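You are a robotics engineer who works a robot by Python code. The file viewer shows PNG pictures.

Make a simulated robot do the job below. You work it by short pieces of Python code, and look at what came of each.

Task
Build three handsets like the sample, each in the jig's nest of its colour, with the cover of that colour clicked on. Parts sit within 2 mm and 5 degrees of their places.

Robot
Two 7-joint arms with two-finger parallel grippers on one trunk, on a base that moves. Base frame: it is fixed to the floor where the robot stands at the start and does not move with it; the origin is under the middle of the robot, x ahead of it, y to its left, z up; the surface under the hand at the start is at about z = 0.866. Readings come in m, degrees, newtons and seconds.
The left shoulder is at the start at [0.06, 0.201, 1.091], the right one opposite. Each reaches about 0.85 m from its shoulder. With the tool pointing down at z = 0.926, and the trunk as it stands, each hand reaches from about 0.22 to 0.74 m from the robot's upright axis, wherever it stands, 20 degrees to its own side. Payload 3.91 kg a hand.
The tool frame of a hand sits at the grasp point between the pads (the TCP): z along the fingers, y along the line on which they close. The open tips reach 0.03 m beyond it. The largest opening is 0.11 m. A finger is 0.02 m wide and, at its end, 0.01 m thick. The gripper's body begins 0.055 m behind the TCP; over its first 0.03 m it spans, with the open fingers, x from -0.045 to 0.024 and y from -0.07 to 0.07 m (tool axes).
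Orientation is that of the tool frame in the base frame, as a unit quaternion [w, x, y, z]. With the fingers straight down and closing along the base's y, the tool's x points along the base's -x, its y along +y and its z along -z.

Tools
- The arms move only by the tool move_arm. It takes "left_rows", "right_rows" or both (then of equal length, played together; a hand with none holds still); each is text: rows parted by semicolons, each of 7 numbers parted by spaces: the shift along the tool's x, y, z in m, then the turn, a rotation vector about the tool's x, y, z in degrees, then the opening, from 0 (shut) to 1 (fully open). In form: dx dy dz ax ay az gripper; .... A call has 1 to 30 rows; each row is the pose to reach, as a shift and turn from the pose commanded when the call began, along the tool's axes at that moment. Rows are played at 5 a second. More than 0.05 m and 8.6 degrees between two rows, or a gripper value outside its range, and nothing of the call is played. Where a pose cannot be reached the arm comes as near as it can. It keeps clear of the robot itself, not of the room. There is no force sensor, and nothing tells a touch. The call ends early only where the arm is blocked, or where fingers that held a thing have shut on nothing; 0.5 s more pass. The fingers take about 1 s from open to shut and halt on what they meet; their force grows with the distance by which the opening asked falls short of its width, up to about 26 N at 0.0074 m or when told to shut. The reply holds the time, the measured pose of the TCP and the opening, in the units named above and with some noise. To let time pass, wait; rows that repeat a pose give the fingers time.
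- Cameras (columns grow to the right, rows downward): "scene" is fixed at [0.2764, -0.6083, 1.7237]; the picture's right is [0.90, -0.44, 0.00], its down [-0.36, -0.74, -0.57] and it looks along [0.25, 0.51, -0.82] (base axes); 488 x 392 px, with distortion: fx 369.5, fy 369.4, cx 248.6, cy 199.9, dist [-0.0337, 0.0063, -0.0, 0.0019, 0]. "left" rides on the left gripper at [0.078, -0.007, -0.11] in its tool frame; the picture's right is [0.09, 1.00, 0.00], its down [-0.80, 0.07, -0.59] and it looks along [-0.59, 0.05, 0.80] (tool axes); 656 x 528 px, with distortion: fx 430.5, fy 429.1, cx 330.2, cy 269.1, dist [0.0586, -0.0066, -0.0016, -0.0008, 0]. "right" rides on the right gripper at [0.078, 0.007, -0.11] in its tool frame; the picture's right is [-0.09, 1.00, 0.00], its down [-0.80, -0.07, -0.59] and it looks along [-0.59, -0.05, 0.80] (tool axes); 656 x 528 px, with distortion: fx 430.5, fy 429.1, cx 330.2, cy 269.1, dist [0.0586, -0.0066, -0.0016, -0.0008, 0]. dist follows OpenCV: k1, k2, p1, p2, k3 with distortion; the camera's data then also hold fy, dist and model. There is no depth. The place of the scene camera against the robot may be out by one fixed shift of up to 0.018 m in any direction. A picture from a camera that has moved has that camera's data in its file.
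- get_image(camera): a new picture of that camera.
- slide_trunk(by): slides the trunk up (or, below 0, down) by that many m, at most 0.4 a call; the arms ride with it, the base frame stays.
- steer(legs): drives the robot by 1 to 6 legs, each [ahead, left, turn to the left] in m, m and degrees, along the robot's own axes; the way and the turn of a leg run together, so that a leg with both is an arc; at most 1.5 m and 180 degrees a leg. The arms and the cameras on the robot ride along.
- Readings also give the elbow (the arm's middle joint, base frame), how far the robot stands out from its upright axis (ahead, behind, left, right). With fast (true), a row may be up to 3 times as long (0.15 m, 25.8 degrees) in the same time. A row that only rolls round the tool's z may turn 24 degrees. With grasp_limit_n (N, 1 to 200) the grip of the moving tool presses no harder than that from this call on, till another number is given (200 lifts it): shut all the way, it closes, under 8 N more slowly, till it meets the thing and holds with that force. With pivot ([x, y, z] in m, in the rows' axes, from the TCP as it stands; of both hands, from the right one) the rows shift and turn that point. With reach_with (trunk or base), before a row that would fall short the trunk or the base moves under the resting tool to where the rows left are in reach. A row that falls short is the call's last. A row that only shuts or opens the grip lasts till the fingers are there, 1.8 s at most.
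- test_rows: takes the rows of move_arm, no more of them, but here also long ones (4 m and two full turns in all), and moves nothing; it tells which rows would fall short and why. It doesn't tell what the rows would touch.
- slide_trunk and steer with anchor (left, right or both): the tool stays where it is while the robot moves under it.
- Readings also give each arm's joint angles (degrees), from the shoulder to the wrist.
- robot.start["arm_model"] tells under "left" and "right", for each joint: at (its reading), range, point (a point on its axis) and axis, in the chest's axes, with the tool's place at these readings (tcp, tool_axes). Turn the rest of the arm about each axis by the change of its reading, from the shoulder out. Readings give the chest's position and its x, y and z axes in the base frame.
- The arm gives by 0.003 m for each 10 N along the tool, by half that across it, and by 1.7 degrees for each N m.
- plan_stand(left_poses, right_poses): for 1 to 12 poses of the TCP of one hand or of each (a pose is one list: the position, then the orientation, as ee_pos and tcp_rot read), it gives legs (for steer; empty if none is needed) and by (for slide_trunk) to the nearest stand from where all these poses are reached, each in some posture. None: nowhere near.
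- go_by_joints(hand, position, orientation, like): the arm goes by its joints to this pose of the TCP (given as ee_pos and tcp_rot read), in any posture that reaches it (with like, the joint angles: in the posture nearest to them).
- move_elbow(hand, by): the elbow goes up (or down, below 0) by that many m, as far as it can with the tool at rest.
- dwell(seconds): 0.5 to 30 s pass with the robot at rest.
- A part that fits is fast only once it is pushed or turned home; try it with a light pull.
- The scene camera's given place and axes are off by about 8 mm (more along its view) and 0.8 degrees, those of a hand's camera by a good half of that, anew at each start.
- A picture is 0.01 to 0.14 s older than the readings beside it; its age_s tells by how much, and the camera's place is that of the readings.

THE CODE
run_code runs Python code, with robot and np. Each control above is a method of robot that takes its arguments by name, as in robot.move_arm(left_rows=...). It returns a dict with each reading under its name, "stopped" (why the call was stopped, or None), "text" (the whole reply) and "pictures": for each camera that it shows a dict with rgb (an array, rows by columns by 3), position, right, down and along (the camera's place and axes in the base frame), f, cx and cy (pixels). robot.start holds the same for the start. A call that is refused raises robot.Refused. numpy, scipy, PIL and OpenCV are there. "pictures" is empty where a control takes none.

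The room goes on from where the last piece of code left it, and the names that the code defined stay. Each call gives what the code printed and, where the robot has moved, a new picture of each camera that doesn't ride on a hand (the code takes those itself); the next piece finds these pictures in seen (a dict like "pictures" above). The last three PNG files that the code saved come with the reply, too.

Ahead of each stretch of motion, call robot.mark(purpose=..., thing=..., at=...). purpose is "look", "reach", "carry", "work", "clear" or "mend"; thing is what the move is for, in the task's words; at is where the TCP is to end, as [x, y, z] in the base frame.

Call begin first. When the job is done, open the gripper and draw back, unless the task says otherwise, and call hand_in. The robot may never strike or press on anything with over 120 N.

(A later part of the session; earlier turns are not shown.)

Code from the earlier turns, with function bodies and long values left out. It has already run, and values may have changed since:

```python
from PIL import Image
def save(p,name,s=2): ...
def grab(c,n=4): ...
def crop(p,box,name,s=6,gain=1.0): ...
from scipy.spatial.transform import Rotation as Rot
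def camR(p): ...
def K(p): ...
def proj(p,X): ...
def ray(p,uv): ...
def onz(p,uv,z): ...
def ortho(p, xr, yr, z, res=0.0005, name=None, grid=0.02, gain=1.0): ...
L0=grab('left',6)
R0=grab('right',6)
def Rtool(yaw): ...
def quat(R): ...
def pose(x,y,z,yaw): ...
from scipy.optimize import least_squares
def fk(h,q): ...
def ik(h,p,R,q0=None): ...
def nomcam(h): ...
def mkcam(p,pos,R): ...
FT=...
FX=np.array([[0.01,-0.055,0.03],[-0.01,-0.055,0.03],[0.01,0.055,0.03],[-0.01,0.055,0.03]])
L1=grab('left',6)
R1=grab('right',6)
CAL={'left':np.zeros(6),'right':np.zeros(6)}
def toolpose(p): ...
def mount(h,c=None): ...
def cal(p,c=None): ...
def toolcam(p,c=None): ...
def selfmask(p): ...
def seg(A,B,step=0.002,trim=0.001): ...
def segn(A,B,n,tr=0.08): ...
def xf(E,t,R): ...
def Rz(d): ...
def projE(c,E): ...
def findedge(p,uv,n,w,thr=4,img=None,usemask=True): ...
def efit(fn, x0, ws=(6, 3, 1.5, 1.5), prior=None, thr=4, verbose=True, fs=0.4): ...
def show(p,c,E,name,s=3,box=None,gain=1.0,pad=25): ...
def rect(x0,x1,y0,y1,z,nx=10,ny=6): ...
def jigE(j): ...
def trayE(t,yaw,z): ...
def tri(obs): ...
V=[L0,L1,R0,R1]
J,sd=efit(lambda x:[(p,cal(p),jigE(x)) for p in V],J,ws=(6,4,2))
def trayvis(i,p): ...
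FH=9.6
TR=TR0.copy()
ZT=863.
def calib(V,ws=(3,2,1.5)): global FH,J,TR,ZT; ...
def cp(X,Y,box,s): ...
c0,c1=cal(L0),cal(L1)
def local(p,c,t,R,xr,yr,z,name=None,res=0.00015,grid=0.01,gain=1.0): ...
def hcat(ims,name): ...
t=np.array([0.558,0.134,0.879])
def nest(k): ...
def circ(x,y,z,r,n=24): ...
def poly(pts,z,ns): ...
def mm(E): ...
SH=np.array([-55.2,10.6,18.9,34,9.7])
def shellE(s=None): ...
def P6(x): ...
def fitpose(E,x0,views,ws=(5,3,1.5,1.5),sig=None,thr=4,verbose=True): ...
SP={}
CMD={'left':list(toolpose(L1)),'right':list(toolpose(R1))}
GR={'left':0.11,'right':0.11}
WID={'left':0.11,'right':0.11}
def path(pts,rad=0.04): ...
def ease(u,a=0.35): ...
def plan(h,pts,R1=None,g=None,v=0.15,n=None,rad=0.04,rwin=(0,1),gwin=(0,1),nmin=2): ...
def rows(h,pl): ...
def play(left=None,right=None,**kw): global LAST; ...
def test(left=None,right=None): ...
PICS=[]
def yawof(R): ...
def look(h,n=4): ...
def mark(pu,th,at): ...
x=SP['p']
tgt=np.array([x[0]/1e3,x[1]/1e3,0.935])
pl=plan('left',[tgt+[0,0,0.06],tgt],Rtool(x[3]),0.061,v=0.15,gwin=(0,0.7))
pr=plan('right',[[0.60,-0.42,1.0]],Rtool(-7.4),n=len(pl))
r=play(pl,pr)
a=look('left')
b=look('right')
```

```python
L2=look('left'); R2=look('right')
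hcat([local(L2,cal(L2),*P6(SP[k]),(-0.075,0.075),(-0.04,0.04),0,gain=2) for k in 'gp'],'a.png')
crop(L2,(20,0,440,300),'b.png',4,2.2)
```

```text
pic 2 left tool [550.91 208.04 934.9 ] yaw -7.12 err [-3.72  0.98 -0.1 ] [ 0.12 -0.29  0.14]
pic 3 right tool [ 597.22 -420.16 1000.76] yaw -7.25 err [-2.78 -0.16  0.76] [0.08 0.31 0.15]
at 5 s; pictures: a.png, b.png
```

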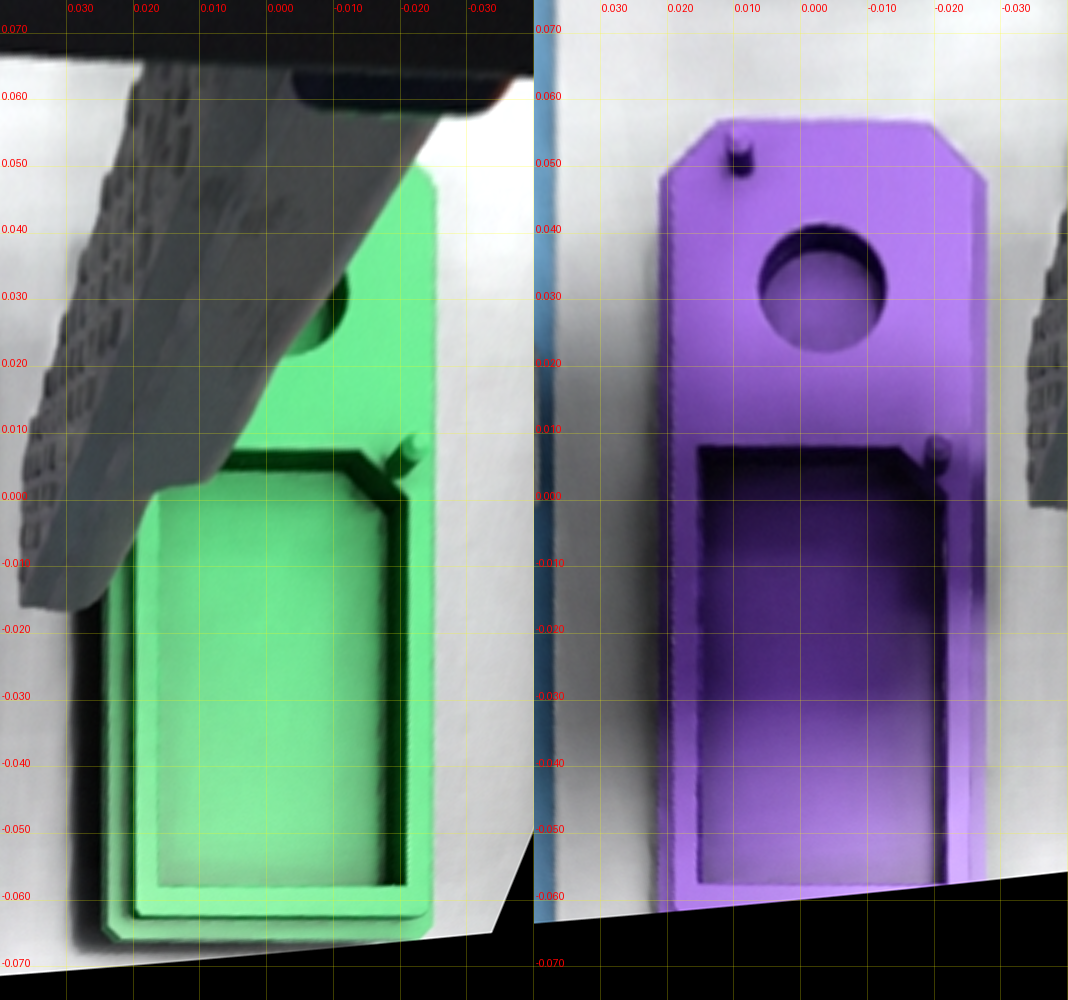

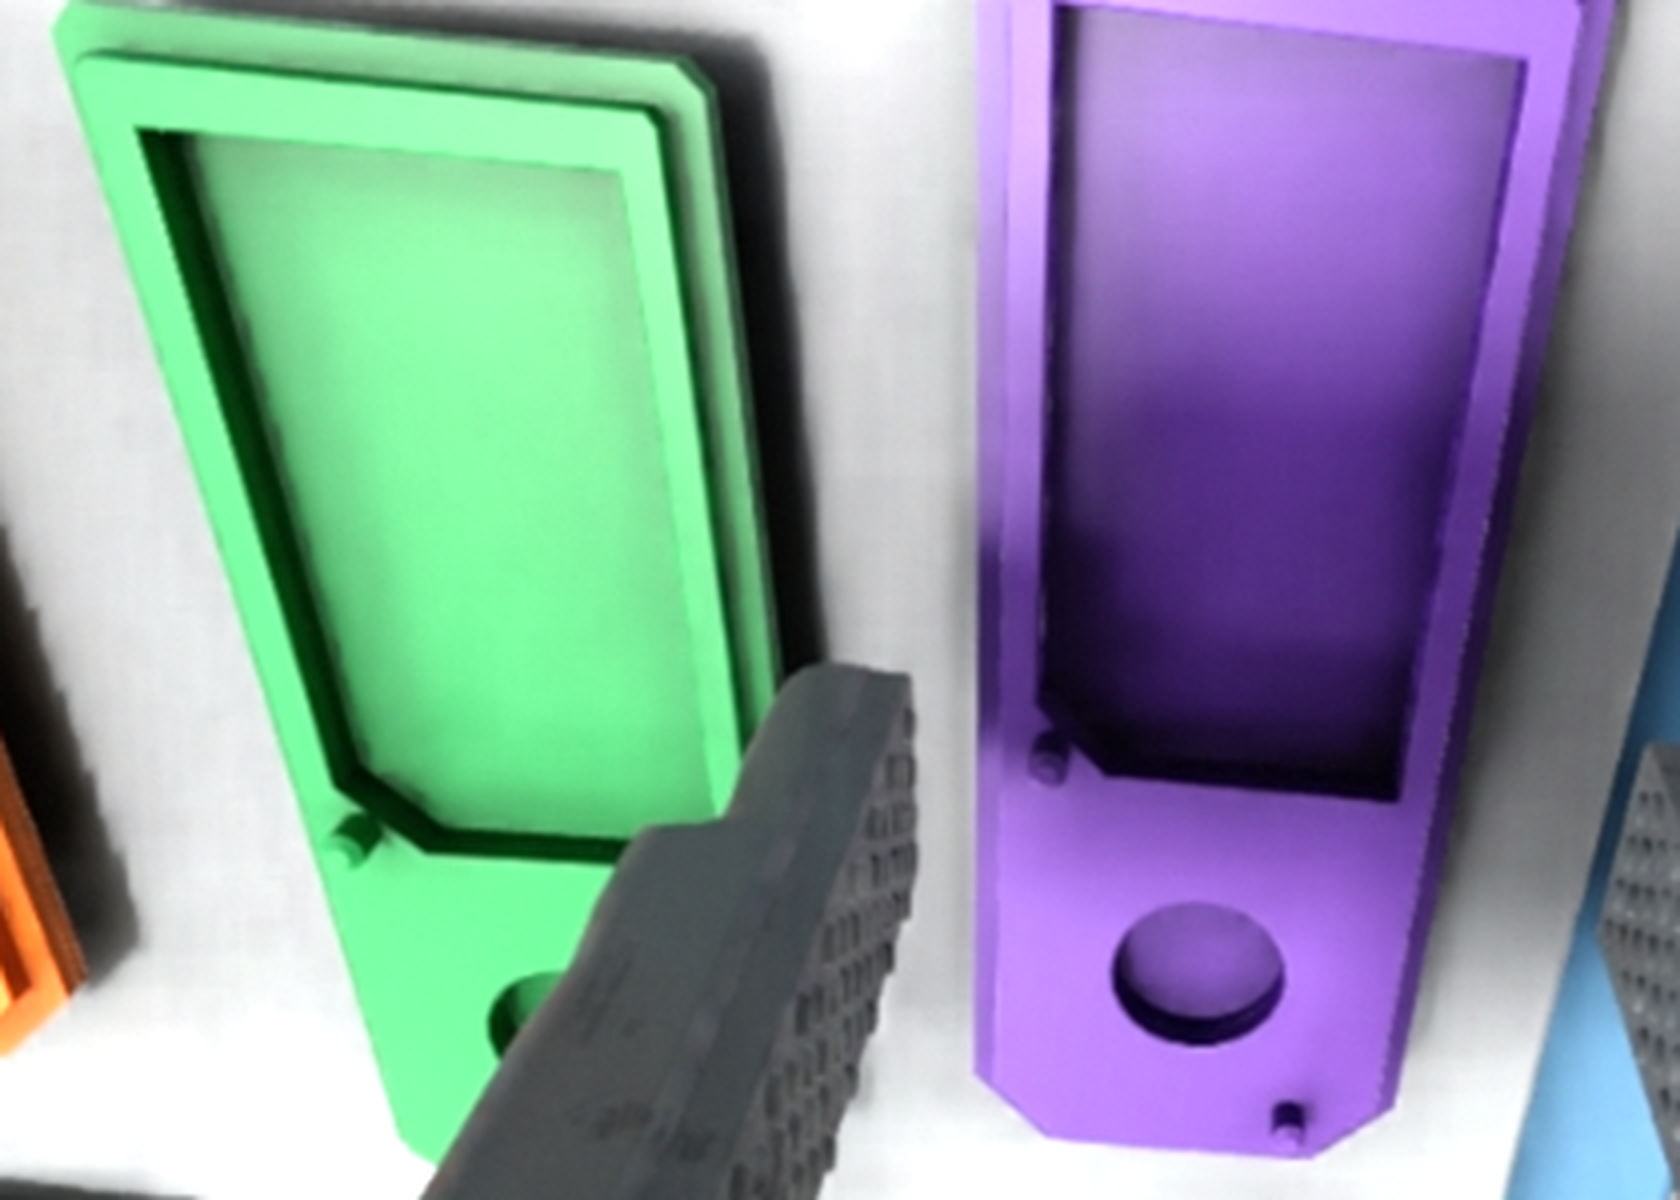

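```python
SH=np.array([-55.2,10.6,18.75,34.2,9.7])
S2={}
for k in 'gp':
    x0=SP[k].copy(); x0[:3]+=Rz(x0[3])@[-2.6,-2.8,0]
    S2[k]=fitpose(shellE(),x0,[L2],ws=(3,2,1.5),sig=[30,30,0.01,30])
def getobs(p,c,E,w=1.5,thr=4):
    uv,n=projE(c,E); e,ok=findedge(p,uv,n,w,thr); return e[ok],n[ok],ok
OBS=[]
for p in V:
    OBS.append((p,'jig',getobs(p,cal(p),jigE(J))))
    for i in range(3):
        e,n,ok=getobs(p,cal(p),trayE(TR[i],J[3],ZT)); v=trayvis(i,p); OBS.append((p,'t%d'%i,(e[v[ok]],n[v[ok]],ok&v)))
for p in (L0,L1):
    for k in 'ogp':
        if k=='p' and p is L0: continue
        xx=fitpose(shellE(),SP[k],[p],ws=(1.5,1.2),sig=[3,3,0.01,1],verbose=False)
        OBS.append((p,'s'+k,getobs(p,cal(p),xf(shellE(),*P6(xx)),1.2)))
for k in 'gp': OBS.append((L2,'s'+k,getobs(L2,cal(L2),xf(shellE(),*P6(S2[k])))))
for p in (L2,R2):
    E=np.vstack([trayE(TR[i],J[3],ZT) for i in range(3)]); show(p,cal(p),E,'a.png' if p is L2 else 'b.png',2,(0,0,656,360))
hcat([ortho(cal(p),(0.52,0.75),(-0.55,-0.25),0.866,0.0004) for p in (R1,R2)],'c.png')
```

```text
n [63] medabs [0.17]
[558.75 132.74 878.53  -5.43] sd [0.09 0.14 0.01 0.24]
n [110] medabs [0.22]
[551.72 204.18 878.46  -7.28] sd [0.07 0.06 0.01 0.11]
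at 5 s; pictures: a.png, b.png, c.png
```

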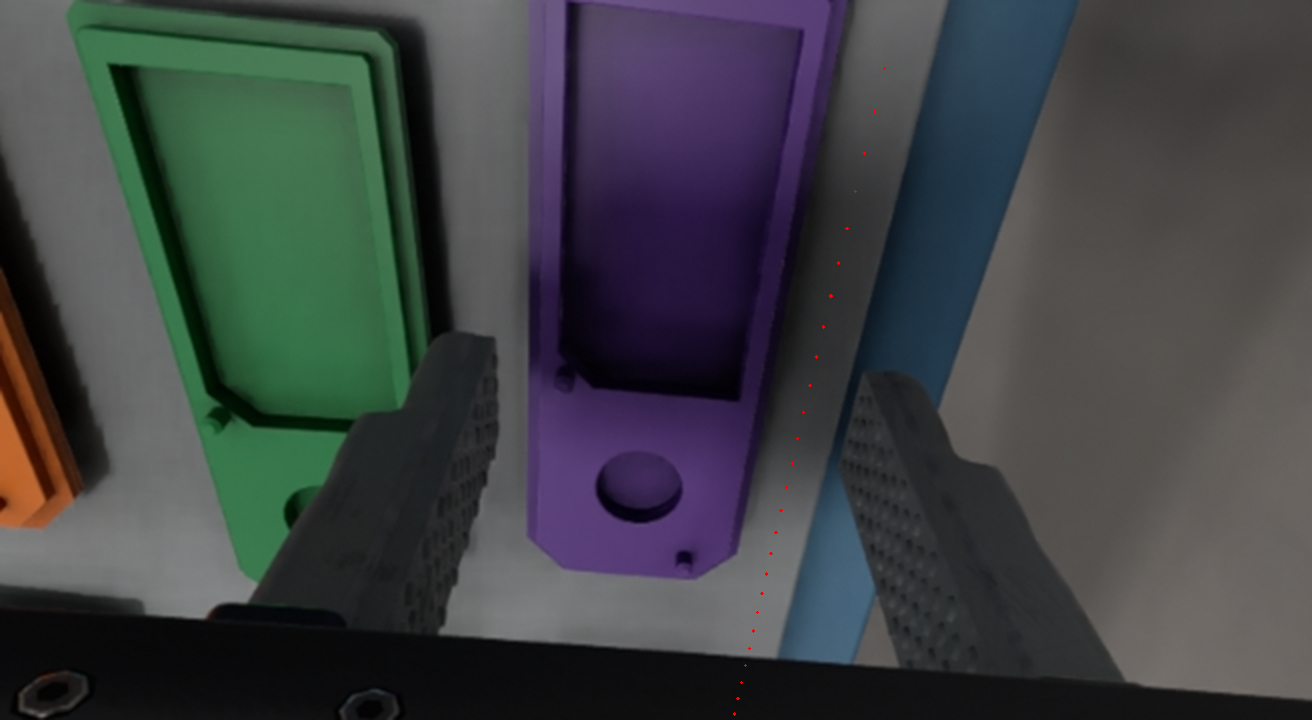

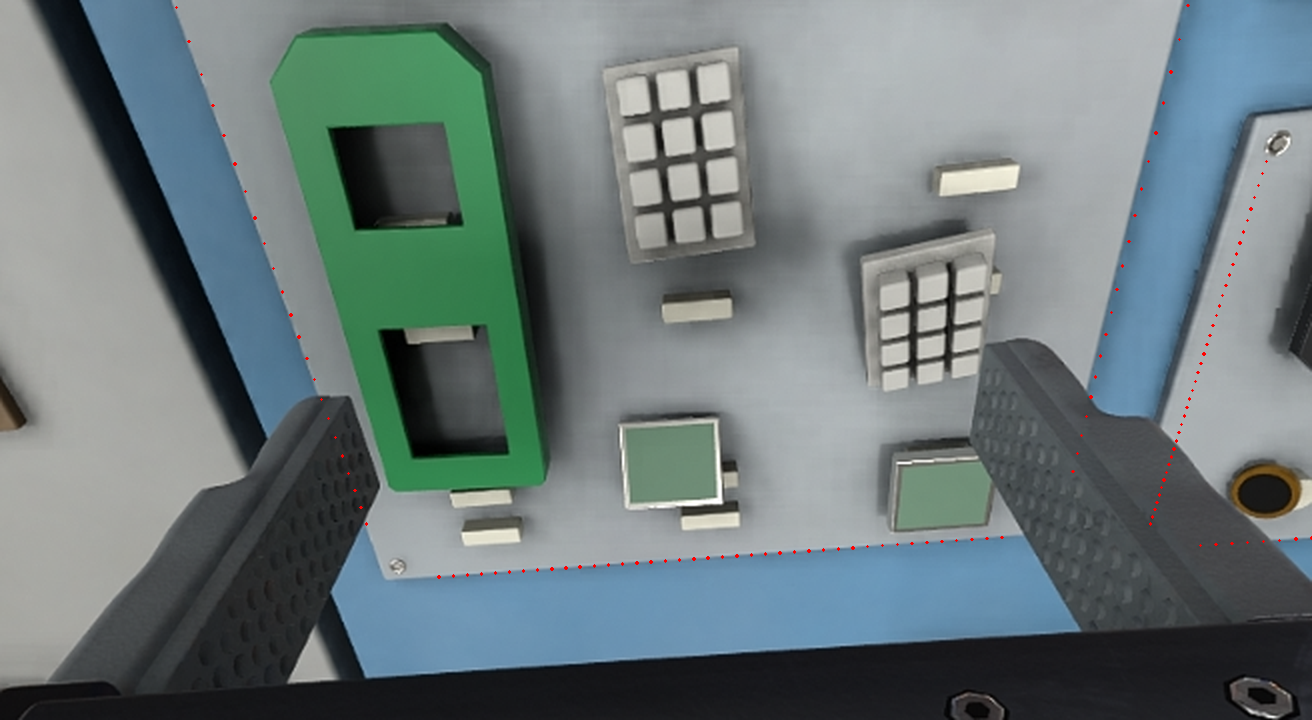

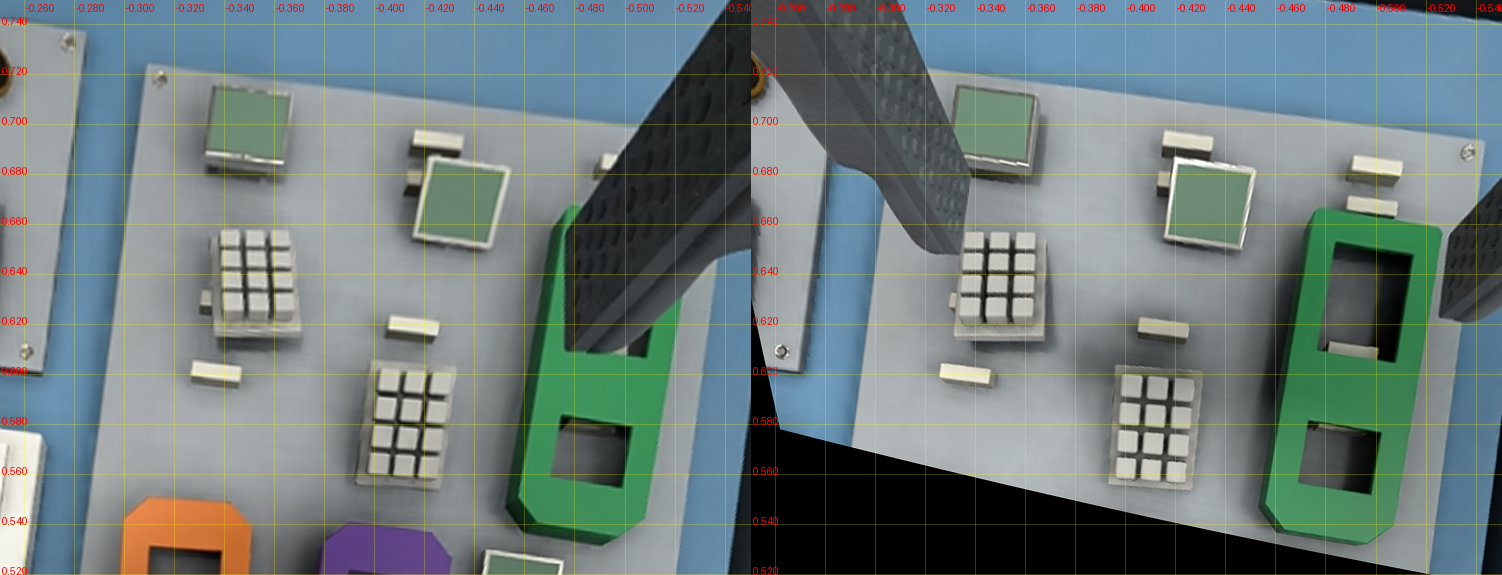

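```python
Rj=Rz(J[3])
for p,uv in [(L0,(1206,285)),(L0,(622,152)),(L1,(599,575)),(L1,(1030,650)),(L2,(945,0)),(L2,(780,650)),(L1,(592,330)),(L1,(545,582)),(R1,(786,587)),(R1,(828,338)),(R1,(739,571)),(R2,(385,579)),(R0,(60,112))]:
    print((Rj.T@onz(cal(p),np.array(uv)/2-0.5,0.866)[0]*1e3).round(1))
```

```text
[445.6 317.6 866. ]
[447.   79.8 866. ]
[760.7  81.4 866. ]
[761.  320.3 866. ]
[460.9 316.7 866. ]
[613.7 318.  866. ]
[630.9  54.6 866. ]
[771.4  55.2 866. ]
[ 767.5 -186.8  866. ]
[ 630.4 -186.5  866. ]
[ 757.9 -212.2  866. ]
[ 757.8 -449.3  866. ]
[ 447.2 -448.1  866. ]
at 5 s; pictures: none, as the robot has not moved
```

```python
def trp(x0,x1,y0,y1): c=Rj@[(x0+x1)/2,(y0+y1)/2,0]; return [c[0],c[1],(x1-x0)/2,(y1-y0)/2]
TR0=np.array([trp(447,759.5,80.5,318),trp(631,769,-185,54),trp(447,758,-449,-212)]); TR=TR0.copy(); ZT=866.
OBS=[o for o in OBS if o[1][0]!='t']
for p in [L0,L1,L2,R0,R1,R2]:
    for i in range(3):
        e,n,ok=getobs(p,cal(p),trayE(TR[i],J[3],ZT),3.5,8); v=trayvis(i,p); OBS.append((p,'t%d'%i,(e[v[ok]],n[v[ok]],ok&v)))
PT=[[(L0,(484,540)),(L1,(573,346))],[(L1,(44,487)),(R1,(798,580))],[(R0,(753,556)),(R1,(841,355)),(R2,(1277,143))]]
PT=[[(p,np.array(uv)/2-0.5) for p,uv in o] for o in PT]
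def bundle(views,sp=0.3,sr=0.05,apply=False):
    global J,TR,ZT,FH,SH
    X0=np.concatenate([tri([(cal(p),uv) for p,uv in o])[0]*1e3 for o in PT])
    x0=np.r_[CAL['left'],CAL['right'],J,TR.ravel(),ZT,FH,SH,SP['o'][2],np.concatenate([SP[k][[0,1,3]] for k in 'ogp']),X0,np.zeros(6*len(views))]
    idx={id(p):i for i,p in enumerate(views)}; o=51+len(X0)
    def res(x,rep=False):
        C={'left':x[:6],'right':x[6:12]}; j=x[12:22]; tr=x[22:34].reshape(3,4); d=x[o:].reshape(-1,6); sh=x[36:41]
        M={'jig':jigE(j)}
        for i in range(3): M['t%d'%i]=trayE(tr[i],j[3],x[34])
        Es=shellE(sh)
        for i,k in enumerate('ogp'): M['s'+k]=xf(Es,*P6([x[42+3*i],x[43+3*i],x[41],x[44+3*i]]))
        cs=[]
        for p,dd in zip(views,d):
            c=cal(p,C[p['h']]); cs.append(mkcam(p,c['position']+dd[:3]/1e3,Rot.from_rotvec(np.radians(dd[3:])).as_matrix()@camR(c)))
        r=[]
        for p,k,(e,n,ok) in OBS:
            if not ok.any() or id(p) not in idx: continue
            q=((proj(cs[idx[id(p)]],M[k][ok,:3])-e)*n).sum(1)
            if rep: print(idx[id(p)],k,len(q),np.median(abs(q)).round(2),end='; ')
            r.append(np.sign(q)*0.4*np.sqrt(np.log1p((q/0.4)**2))*1.5)
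        for i,ob in enumerate(PT):
            for p,uv in ob: r.append((proj(cs[idx[id(p)]],x[51+3*i:54+3*i]/1e3)-uv)*2)
        F=FX.copy(); F[:,0]*=x[35]/10
        for h,p in (('left',L0),('right',R0)): r+=[(proj(toolcam(p,C[h]),F)-FT[h]).ravel()*2,C[h][:3]/6,C[h][3:]/0.5]
        r+=[(tr-TR0).ravel()/20,(d[:,:3]/sp).ravel(),(d[:,3:]/sr).ravel(),[(sh[3]-34.2)*10]]
        return np.concatenate(r)
    s=least_squares(res,x0,max_nfev=25); x=s.x; sd=np.sqrt(np.diag(np.linalg.pinv(s.jac.T@s.jac))); res(x,True)
    np.set_printoptions(suppress=True,linewidth=160)
    print('\ncost',round(s.cost,1));print('L',x[:6].round(2),sd[:6].round(2));print('R',x[6:12].round(2),sd[6:12].round(2));print('J',x[12:22].round(2),'ZT',x[34].round(2),'SH',x[36:51].round(2));print(x[o:].reshape(-1,6).round(2))
    if apply:
        CAL['left']=x[:6];CAL['right']=x[6:12];J=x[12:22];TR=x[22:34].reshape(3,4);ZT=x[34];FH=x[35];SH=x[36:41]
        for i,k in enumerate('ogp'): SP[k]=np.array([x[42+3*i],x[43+3*i],x[41],x[44+3*i]])
VV=[L0,L1,L2,R0,R1,R2]
bundle(VV,0.01,0.002); bundle(VV,0.7,0.15,True)
```

```text
0 jig 196 0.2; 1 jig 66 0.16; 3 jig 198 0.23; 4 jig 70 0.26; 0 so 114 0.19; 0 sg 114 0.34; 1 so 71 0.32; 1 sg 114 0.26; 1 sp 74 0.24; 2 sg 63 0.42; 2 sp 110 0.19; 0 t0 14 0.15; 1 t0 53 0.12; 1 t1 62 0.07; 2 t0 16 0.67; 3 t2 51 0.11; 4 t1 22 0.14; 4 t2 91 0.2; 5 t2 66 0.13; 
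cost 154.0
L [-8.92 -1.56  6.3   0.3   0.14 -0.54] [0.14 0.13 0.19 0.03 0.03 0.02]
R [-3.65 -1.54  1.11 -0.13  0.37 -0.05] [0.18 0.16 0.2  0.04 0.04 0.03]
J [ 512.79 -134.1   871.94   -7.25   79.81   40.36   19.8   -87.77  -74.98   24.73] ZT 860.58 SH [-55.07  10.81  18.82  34.2    9.52 878.28 532.35  55.09  -7.38 558.66 132.59  -5.3  551.38 204.16  -7.39]
[[ 0.01 -0.01  0.   -0.   -0.   -0.  ]
 [-0.01  0.   -0.    0.    0.    0.  ]
 [ 0.    0.   -0.    0.   -0.    0.  ]
 [-0.   -0.   -0.   -0.    0.   -0.  ]
 [ 0.    0.    0.    0.   -0.    0.  ]
 [-0.    0.   -0.    0.    0.    0.  ]]
0 jig 196 0.07; 1 jig 66 0.08; 3 jig 198 0.08; 4 jig 70 0.11; 0 so 114 0.11; 0 sg 114 0.09; 1 so 71 0.12; 1 sg 114 0.12; 1 sp 74 0.11; 2 sg 63 0.15; 2 sp 110 0.13; 0 t0 14 0.1; 1 t0 53 0.06; 1 t1 62 0.07; 2 t0 16 0.33; 3 t2 51 0.08; 4 t1 22 0.1; 4 t2 91 0.09; 5 t2 66 0.1; 
cost 50.0
L [-7.97 -1.98  6.4   0.16 -0.19 -0.55] [0.31 0.34 0.26 0.1  0.12 0.08]
R [-2.99 -2.24  2.03 -0.38 -0.02 -0.09] [0.35 0.4  0.28 0.11 0.14 0.09]
J [ 513.55 -133.39  871.91   -7.27   79.91   39.84   19.87  -87.29  -74.5    24.87] ZT 862.86 SH [-54.44  10.84  18.69  34.2    9.5  880.17 532.43  55.56  -7.2  558.65 132.97  -5.24 551.37 204.23  -7.19]
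[[ 0.45  0.02 -0.66  0.   -0.01 -0.01]
 [-0.45  0.33 -0.29  0.05  0.04  0.02]
 [ 0.61 -0.04  0.36 -0.04 -0.06  0.13]
 [-0.36 -0.4  -0.13 -0.04  0.03 -0.01]
 [-0.37 -0.26  0.66 -0.03  0.03 -0.01]
 [ 0.13  0.36  0.06  0.02 -0.03  0.06]]
at 5 s; pictures: none, as the robot has not moved
```

```python
for k in 'gp': S2[k]=fitpose(shellE(),SP[k],[L2],ws=(3,2,1.5),sig=[30,30,1,30])
hcat([local(L2,cal(L2),*P6(S2[k]),(-0.07,0.07),(-0.035,0.035),0,res=0.0001,grid=0.005,gain=2) for k in 'gp'],'a.png')
crop(L2,(150,0,230,60),'b.png',14,2.2)
crop(L2,(0,200,70,280),'c.png',14,2.0)
print(P6(S2['g'])[1].T@(cal(L2)['position']*1e3-S2['g'][:3]))
```

```text
n [64] medabs [0.08]
[557.61 133.44 880.49  -5.27] sd [0.11 0.24 0.44 0.23]
n [110] medabs [0.12]
[550.57 204.2  879.83  -7.34] sd [0.09 0.06 0.21 0.11]
[-84.31109369  66.86329817 157.65024683]
at 5 s; pictures: a.png, b.png, c.png
```

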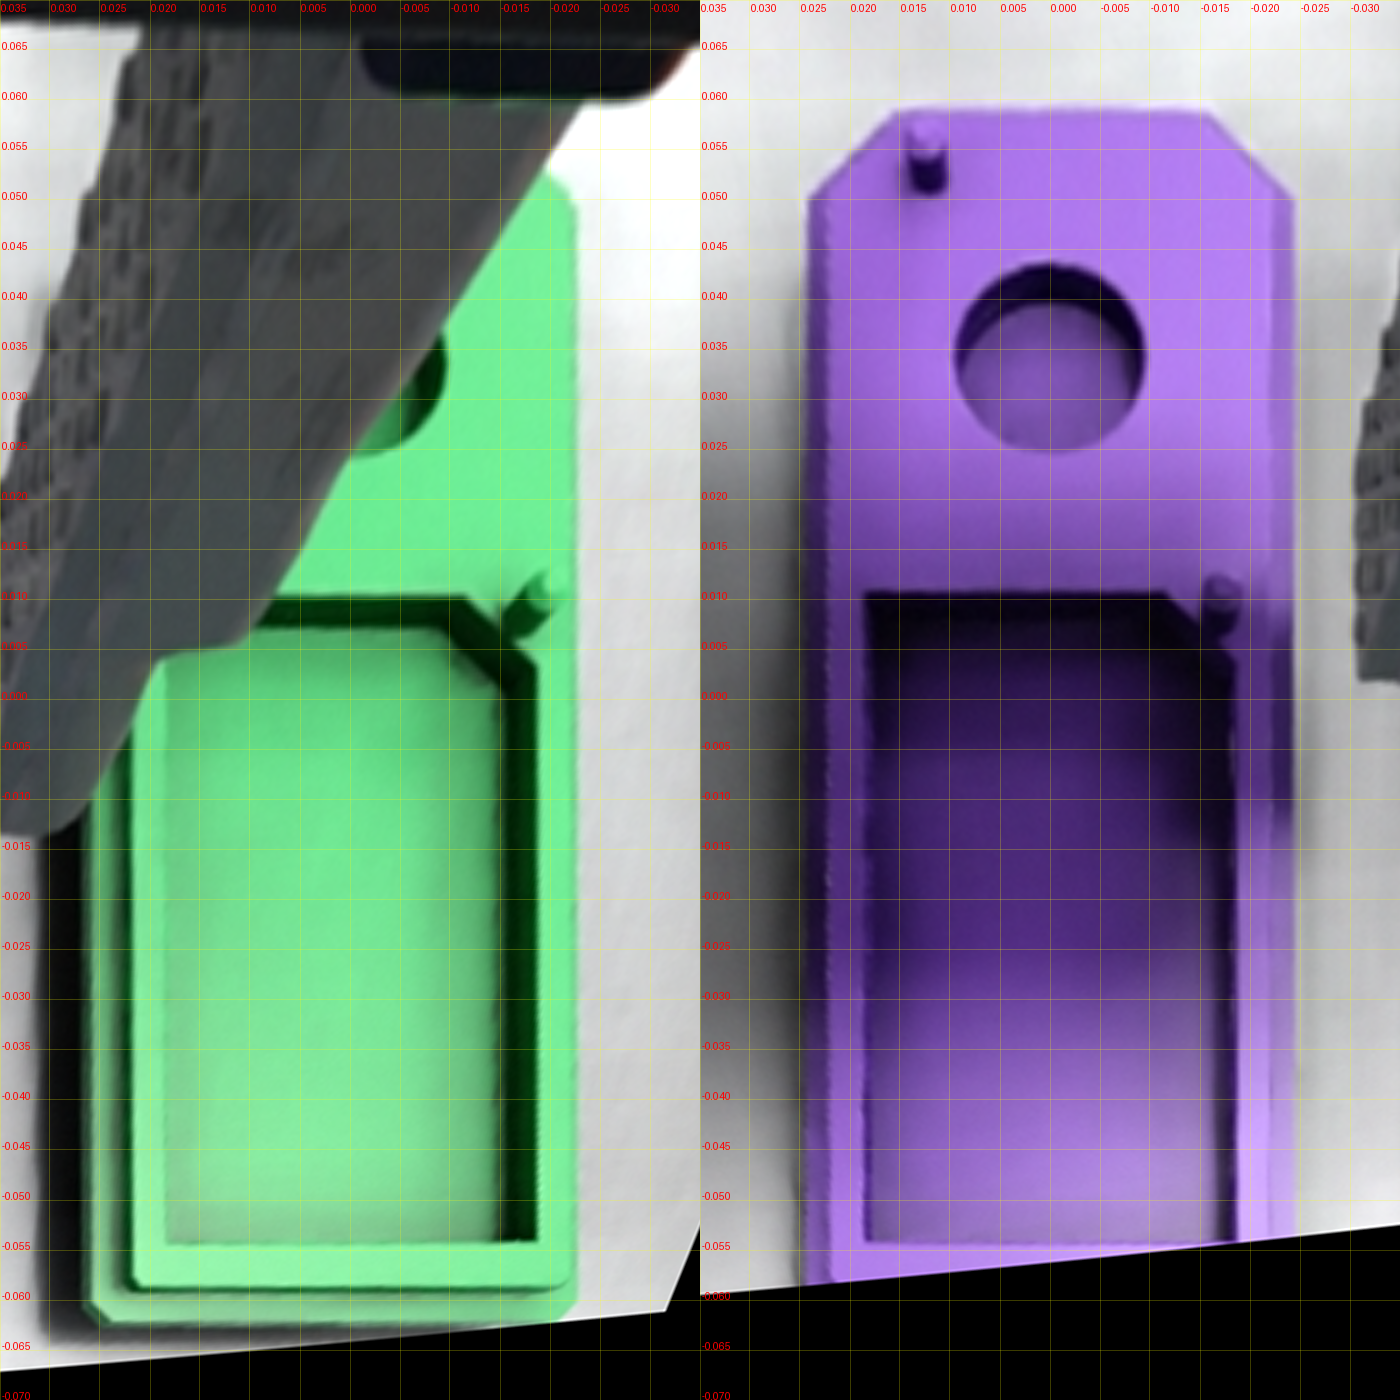

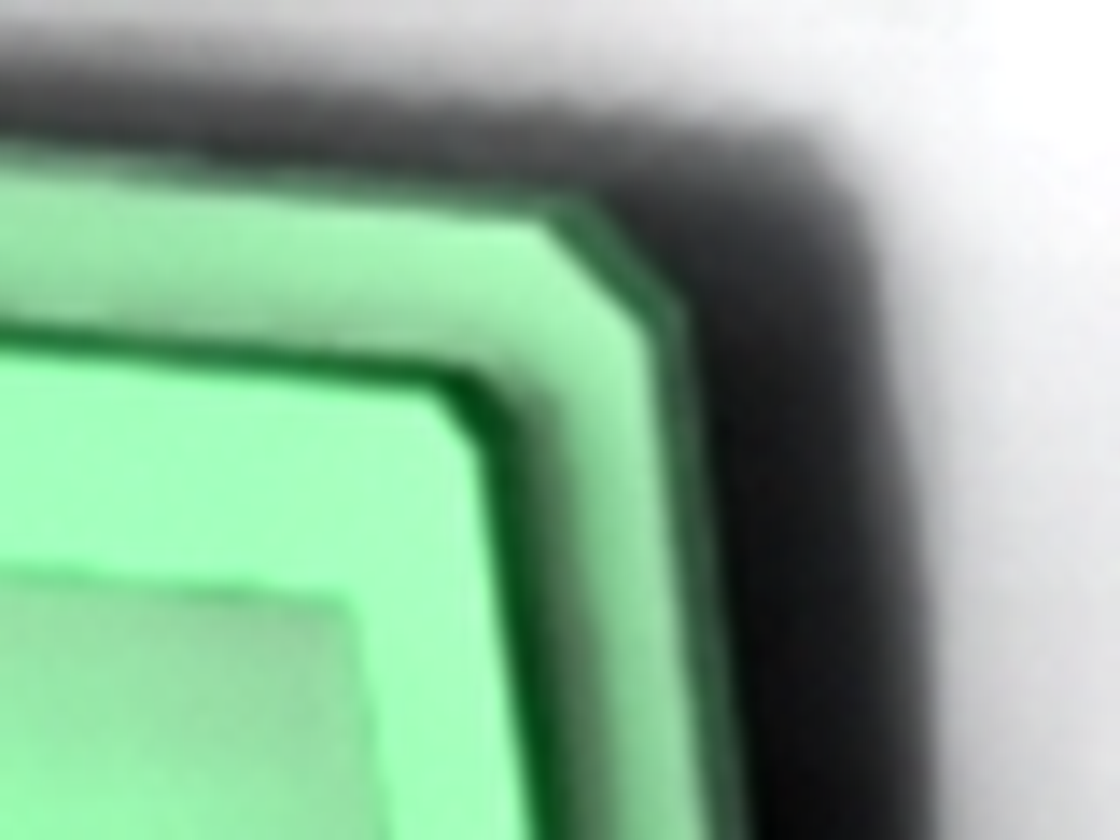

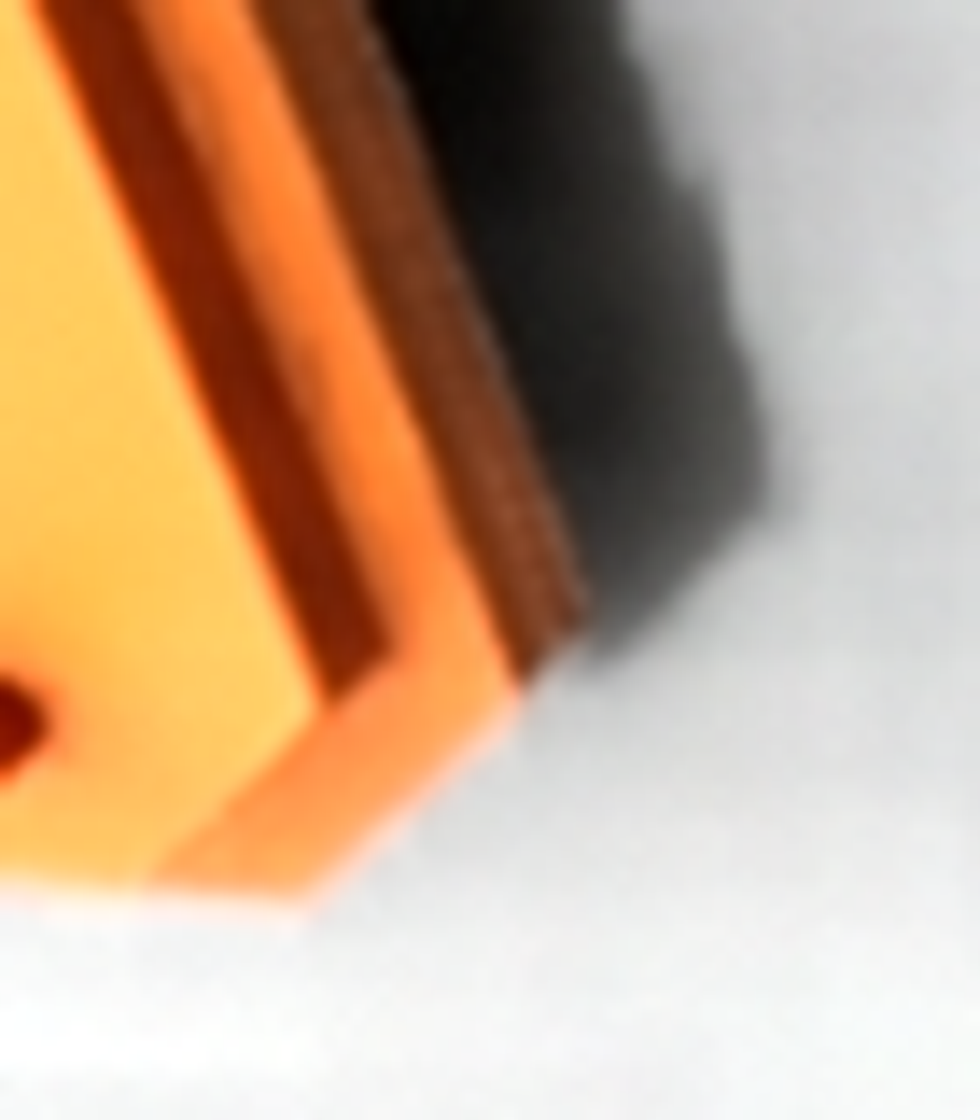

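```python
def vz(c,xy,uv):
    d=ray(c,uv)[0]; o=c['position']; t=((np.array(xy[:2])-o[:2])@d[:2])/(d[:2]@d[:2]); return (o+d*t)[2]
c=cal(L2); b=(0,200)
A=onz(c,cp(325,705,b,14),0.880)[0]; z1=vz(c,A,cp(395,652,b,14)); B=onz(c,cp(525,692,b,14),z1)[0]; z2=vz(c,B,cp(592,632,b,14)); print(A,z1,B,z2, vz(c,B,cp(770,505,b,14)))
crop(L2,(200,150,480,260),'a.png',5,2.2)
F=FX.copy(); F[:,0]*=FH/10; F[:,1]*=0.0608/0.11; print(proj(toolcam(L2),F))
show(L2,toolcam(L2),np.c_[F,F],'a.png',5,(200,150,480,260),2.2)
```

```text
[0.58468256 0.07158087 0.88      ] 0.876710683537954 [0.58649544 0.07500824 0.87671068] 0.8730994784884002 0.864164029040379
[[247.98726022 168.66868686]
 [249.07802365 218.62057321]
 [430.12302937 185.38099937]
 [417.70557973 233.00239243]]
at 5 s; pictures: a.png
```

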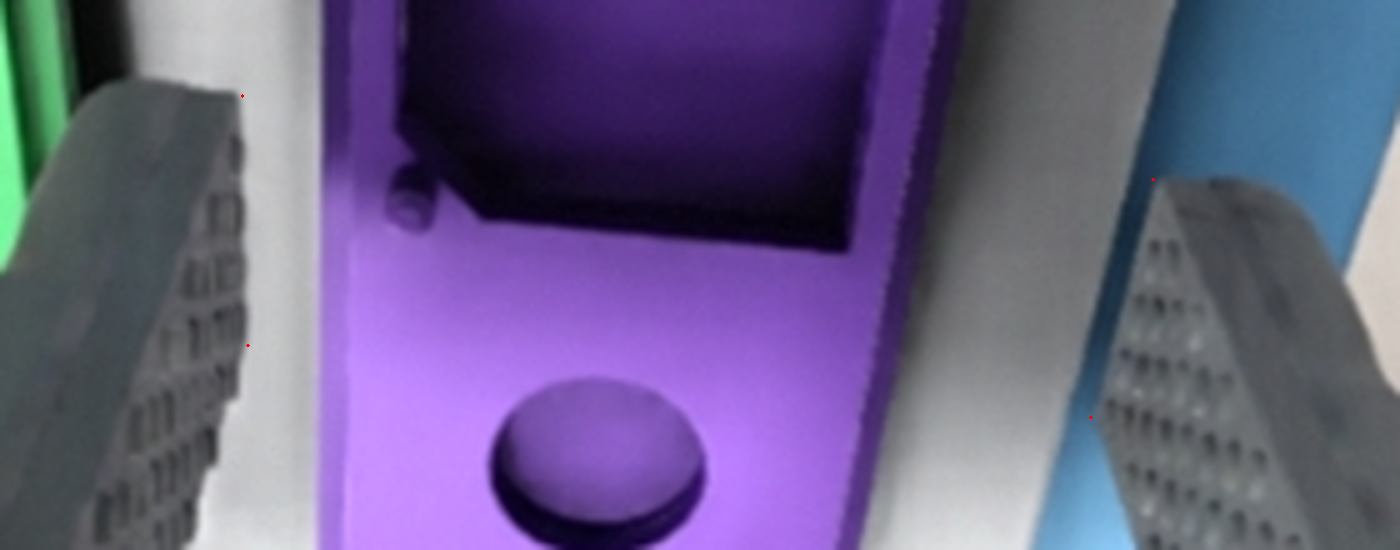

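```python
def fingE(w,d,fh):
    E=[]
    for s in(-1,1):
        y=s*(w*500+d)
        E+=[segn((fh,y,30),(-fh,y,30),14),segn((fh,y+s*0.3,30),(fh,y+s*2.8,30),6)]
    return mm(np.vstack(E))
for p in (L0,L1,L2,R0,R1,R2):
    c=toolcam(p)
    def fn(x):
        E=fingE(p['w'],x[2],FH); E[:,0]+=x[0]/1e3; E[:,1]+=x[1]/1e3; return [(p,c,E)]
    x,sd=efit(fn,[0,0,0.2],(2,1.5),verbose=True); print(p['h'],p['w'],x.round(2))
ims=[]
for p,b in ((L1,(150,150,200,230)),(L1,(470,175,520,255)),(L2,(225,155,275,235)),(L2,(400,170,450,250))):
    crop(p,b,'t.png',9,2.0); ims.append(Image.open('t.png').copy())
hcat(ims,'a.png')
```

```text
n [0] medabs [None]
left 0.11 [0.  0.  0.2]
n [0] medabs [None]
left 0.11 [0.  0.  0.2]
n [0] medabs [None]
left 0.0608 [0.  0.  0.2]
n [0] medabs [None]
right 0.11 [0.  0.  0.2]
n [0] medabs [None]
right 0.11 [0.  0.  0.2]
n [0] medabs [None]
right 0.11 [0.  0.  0.2]
at 5 s; pictures: t.png, a.png
```

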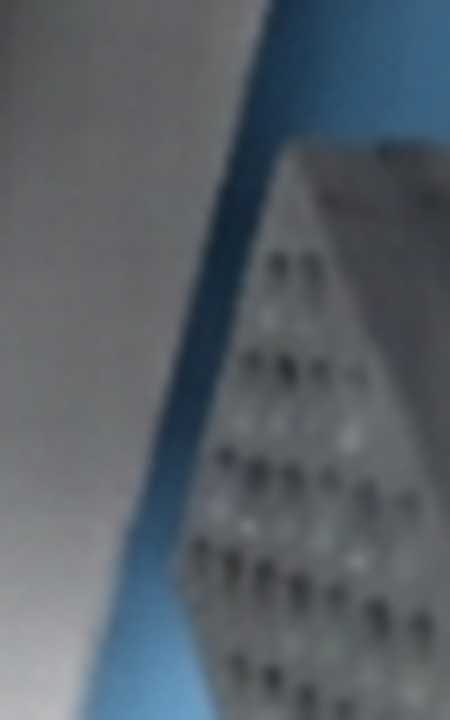

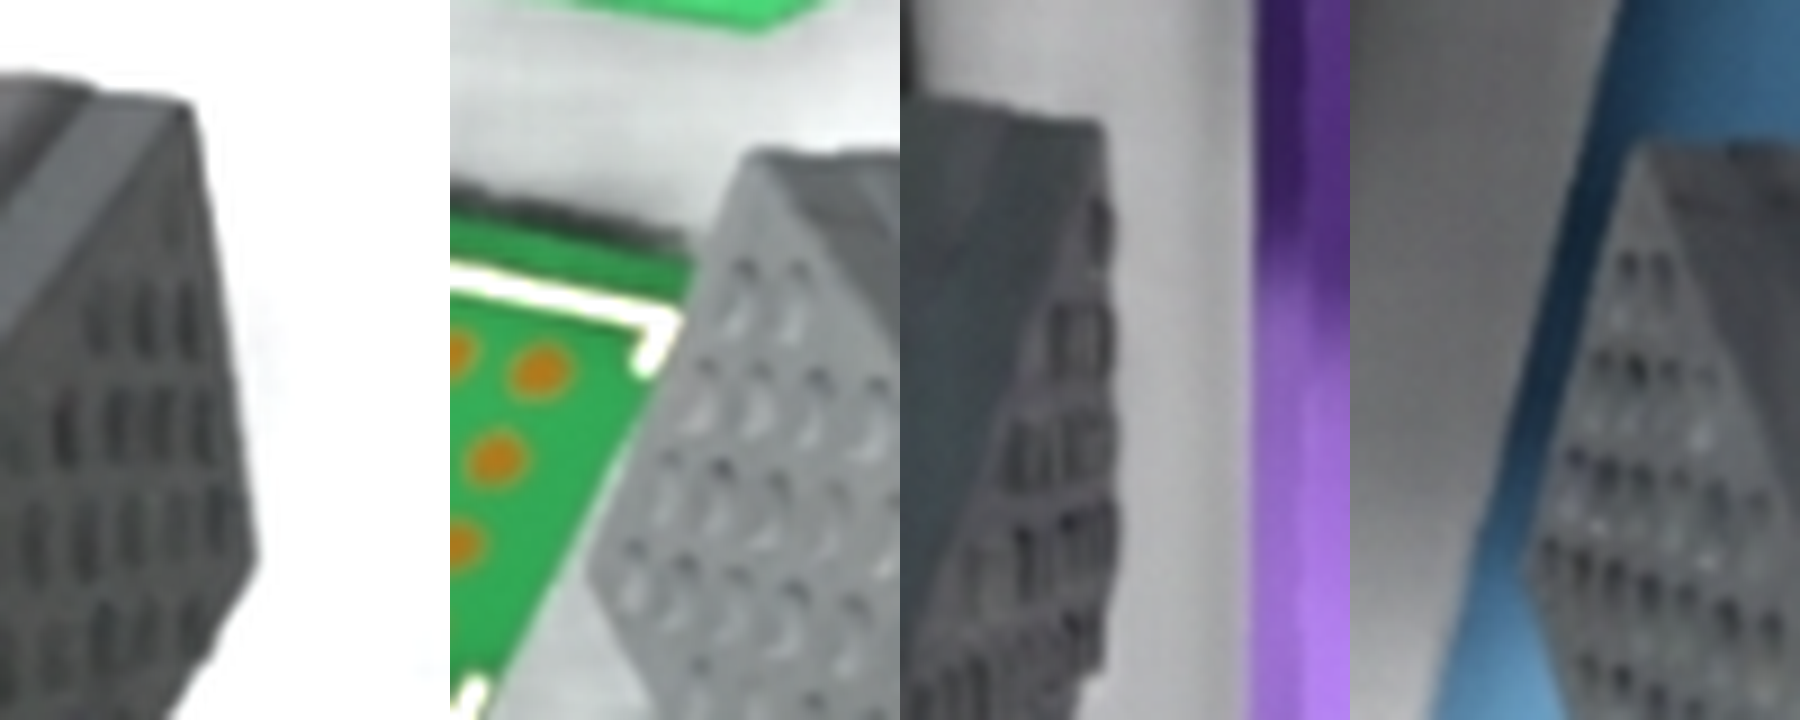

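```python
FX=np.array([[0.01,-0.0554,0.0298],[-0.01,-0.0554,0.0298],[0.01,0.0554,0.0298],[-0.01,0.0554,0.0298]])
bundle(VV,0.6,0.1,True)
for k in 'gp': S2[k]=fitpose(shellE(),SP[k],[L2],ws=(3,2,1.5),sig=[30,30,1,30])
def rel(p,t,R):
    # command pose that brings the tool to (t,R) as measured in picture p
    tp,Rp=toolpose(p); return p['cmd'][0]+(np.array(t)-tp), R@Rp.T@p['cmd'][1]
x=S2['p']; t,R=rel(L2,x[:3]/1e3+[0,0,-0.007+0.030],Rtool(x[3]))
print(t,yawof(R))
mark('reach','purple back shell',t)
play(left=plan('left',[[t[0],t[1],t[2]+0.02],t],R,n=4,rwin=(0,0.6)))
a=look('left'); xx=fitpose(shellE(),x,[a],ws=(5,3,1.5),sig=[30,30,3,30]); show(a,cal(a),xf(shellE(),*P6(xx)),'a.png',2,(0,0,656,360),2)
```

```text
0 jig 196 0.07; 1 jig 66 0.08; 3 jig 198 0.08; 4 jig 70 0.11; 0 so 114 0.11; 0 sg 114 0.09; 1 so 71 0.11; 1 sg 114 0.12; 1 sp 74 0.11; 2 sg 63 0.14; 2 sp 110 0.13; 0 t0 14 0.12; 1 t0 53 0.07; 1 t1 62 0.06; 2 t0 16 0.36; 3 t2 51 0.08; 4 t1 22 0.1; 4 t2 91 0.08; 5 t2 66 0.1; 
cost 51.2
L [-7.52 -2.09  5.22  0.15 -0.17 -0.56] [0.28 0.28 0.25 0.08 0.11 0.07]
R [-2.51 -2.17  0.78 -0.36  0.   -0.09] [0.31 0.34 0.27 0.1  0.12 0.08]
J [ 512.93 -133.41  873.17   -7.27   79.89   39.83   19.86  -87.27  -74.48   24.86] ZT 863.96 SH [-54.45  10.84  18.7   34.2    9.5  881.3  531.86  55.5   -7.2  558.07 132.93  -5.25 550.82 204.19  -7.22]
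[[ 0.4   0.02 -0.6  -0.   -0.01 -0.01]
 [-0.47  0.35 -0.27  0.04  0.04  0.  ]
 [ 0.6  -0.05  0.4  -0.03 -0.04  0.09]
 [-0.32 -0.42 -0.16 -0.03  0.02 -0.01]
 [-0.36 -0.25  0.6  -0.02  0.03 -0.01]
 [ 0.15  0.35  0.03  0.02 -0.02  0.04]]
n [64] medabs [0.08]
[557.13 133.41 881.56  -5.25] sd [0.11 0.24 0.44 0.23]
n [110] medabs [0.12]
[550.06 204.19 880.95  -7.33] sd [0.09 0.06 0.21 0.11]
[0.55378137 0.20321496 0.9040543 ] -7.466946751658813
left t 5.7 cmd [553.8 203.2 904.1] read [0.5508, 0.2051, 0.9045] w 0.0608 j [-1.5, 34.7, -9.0, 107.6, -23.6, 38.5, 5.3]
pic 4 left tool [550.44 204.43 904.55] yaw -7.47 err [-3.34  1.22  0.5 ] [-0.24 -0.09  0.  ]
n [112] medabs [0.16]
[549.85 203.92 881.99  -7.2 ] sd [0.07 0.06 0.16 0.1 ]
at 6 s; pictures: scene, a.png
```

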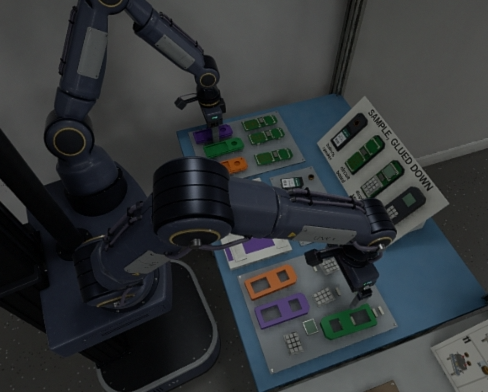

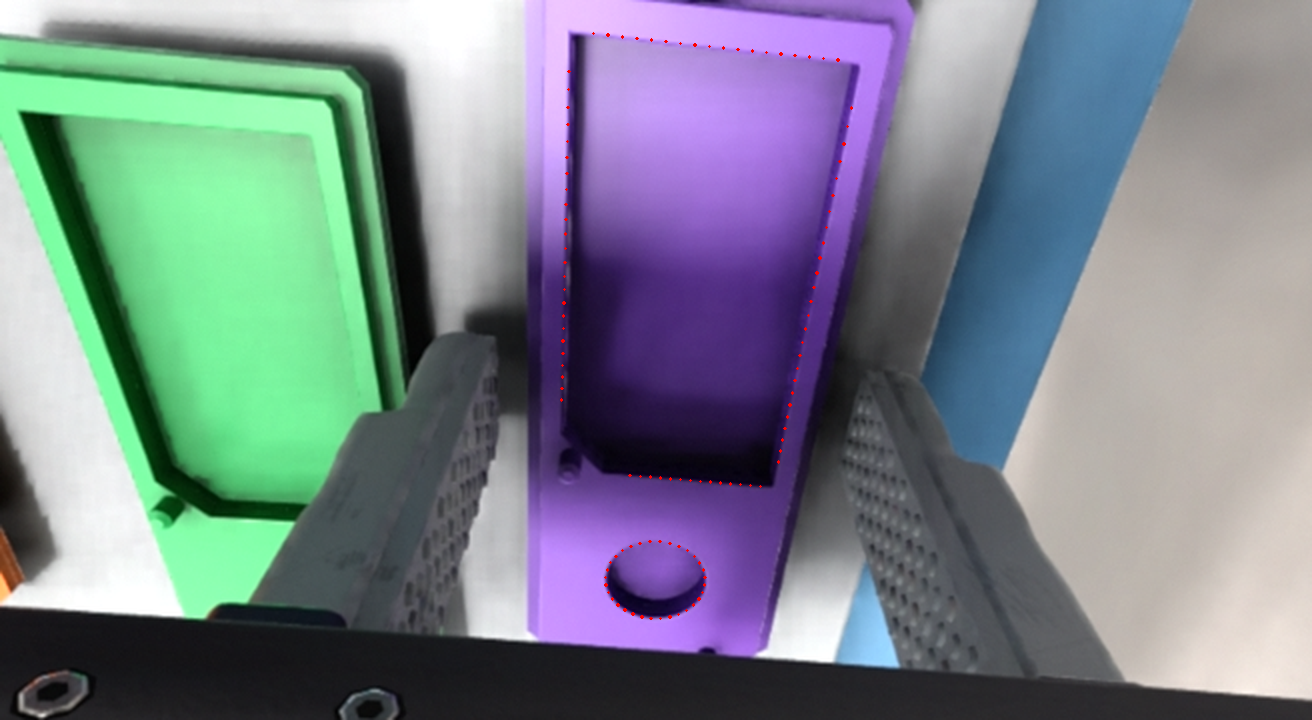

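```python
def grip(h,g,**kw): return play(**{h:[(CMD[h][0],CMD[h][1],g)]},**kw)
def inhand(p,x):
    tp,Rp=toolpose(p); t,R=P6(x); D=np.diag([-1.,1,-1]); Rq=Rp@D
    o=Rq.T@(t-tp); Rr=Rq.T@R
    print('in hand (fwd,left,up from tip) ',(o*1e3+[0,0,30]).round(2),'rot',np.degrees(Rot.from_matrix(Rr).as_rotvec()).round(2))
    return Rp.T@(t-tp),Rp.T@R
grip('left',0,grasp_limit_n=9)
a=look('left'); xx=fitpose(shellE(),np.r_[xx,0,0],[a],ws=(5,3,1.5),sig=[30,30,3,30,5,5]); HOLD=inhand(a,xx); show(a,cal(a),xf(shellE(),*P6(xx)),'a.png',2,(0,0,656,360),2)
```

```text
left t 7.3 cmd [553.8 203.2 904.1] read [0.5507, 0.2042, 0.9037] w 0.0499 j [-1.7, 34.9, -9.0, 107.3, -23.5, 38.8, 5.3]
pic 5 left tool [551.84 204.08 904.23] yaw -7.40 err [-1.94  0.87  0.18] [-0.27  0.07  0.07]
n [112] medabs [0.12]
[550.7  204.04 881.62  -7.15   0.2    0.21] sd [0.08 0.06 0.23 0.1  1.05 0.29]
in hand (fwd,left,up from tip)  [-1.01 -0.02  7.38] rot [ 0.63 -0.09  0.25]
at 7 s; pictures: scene, a.png
```

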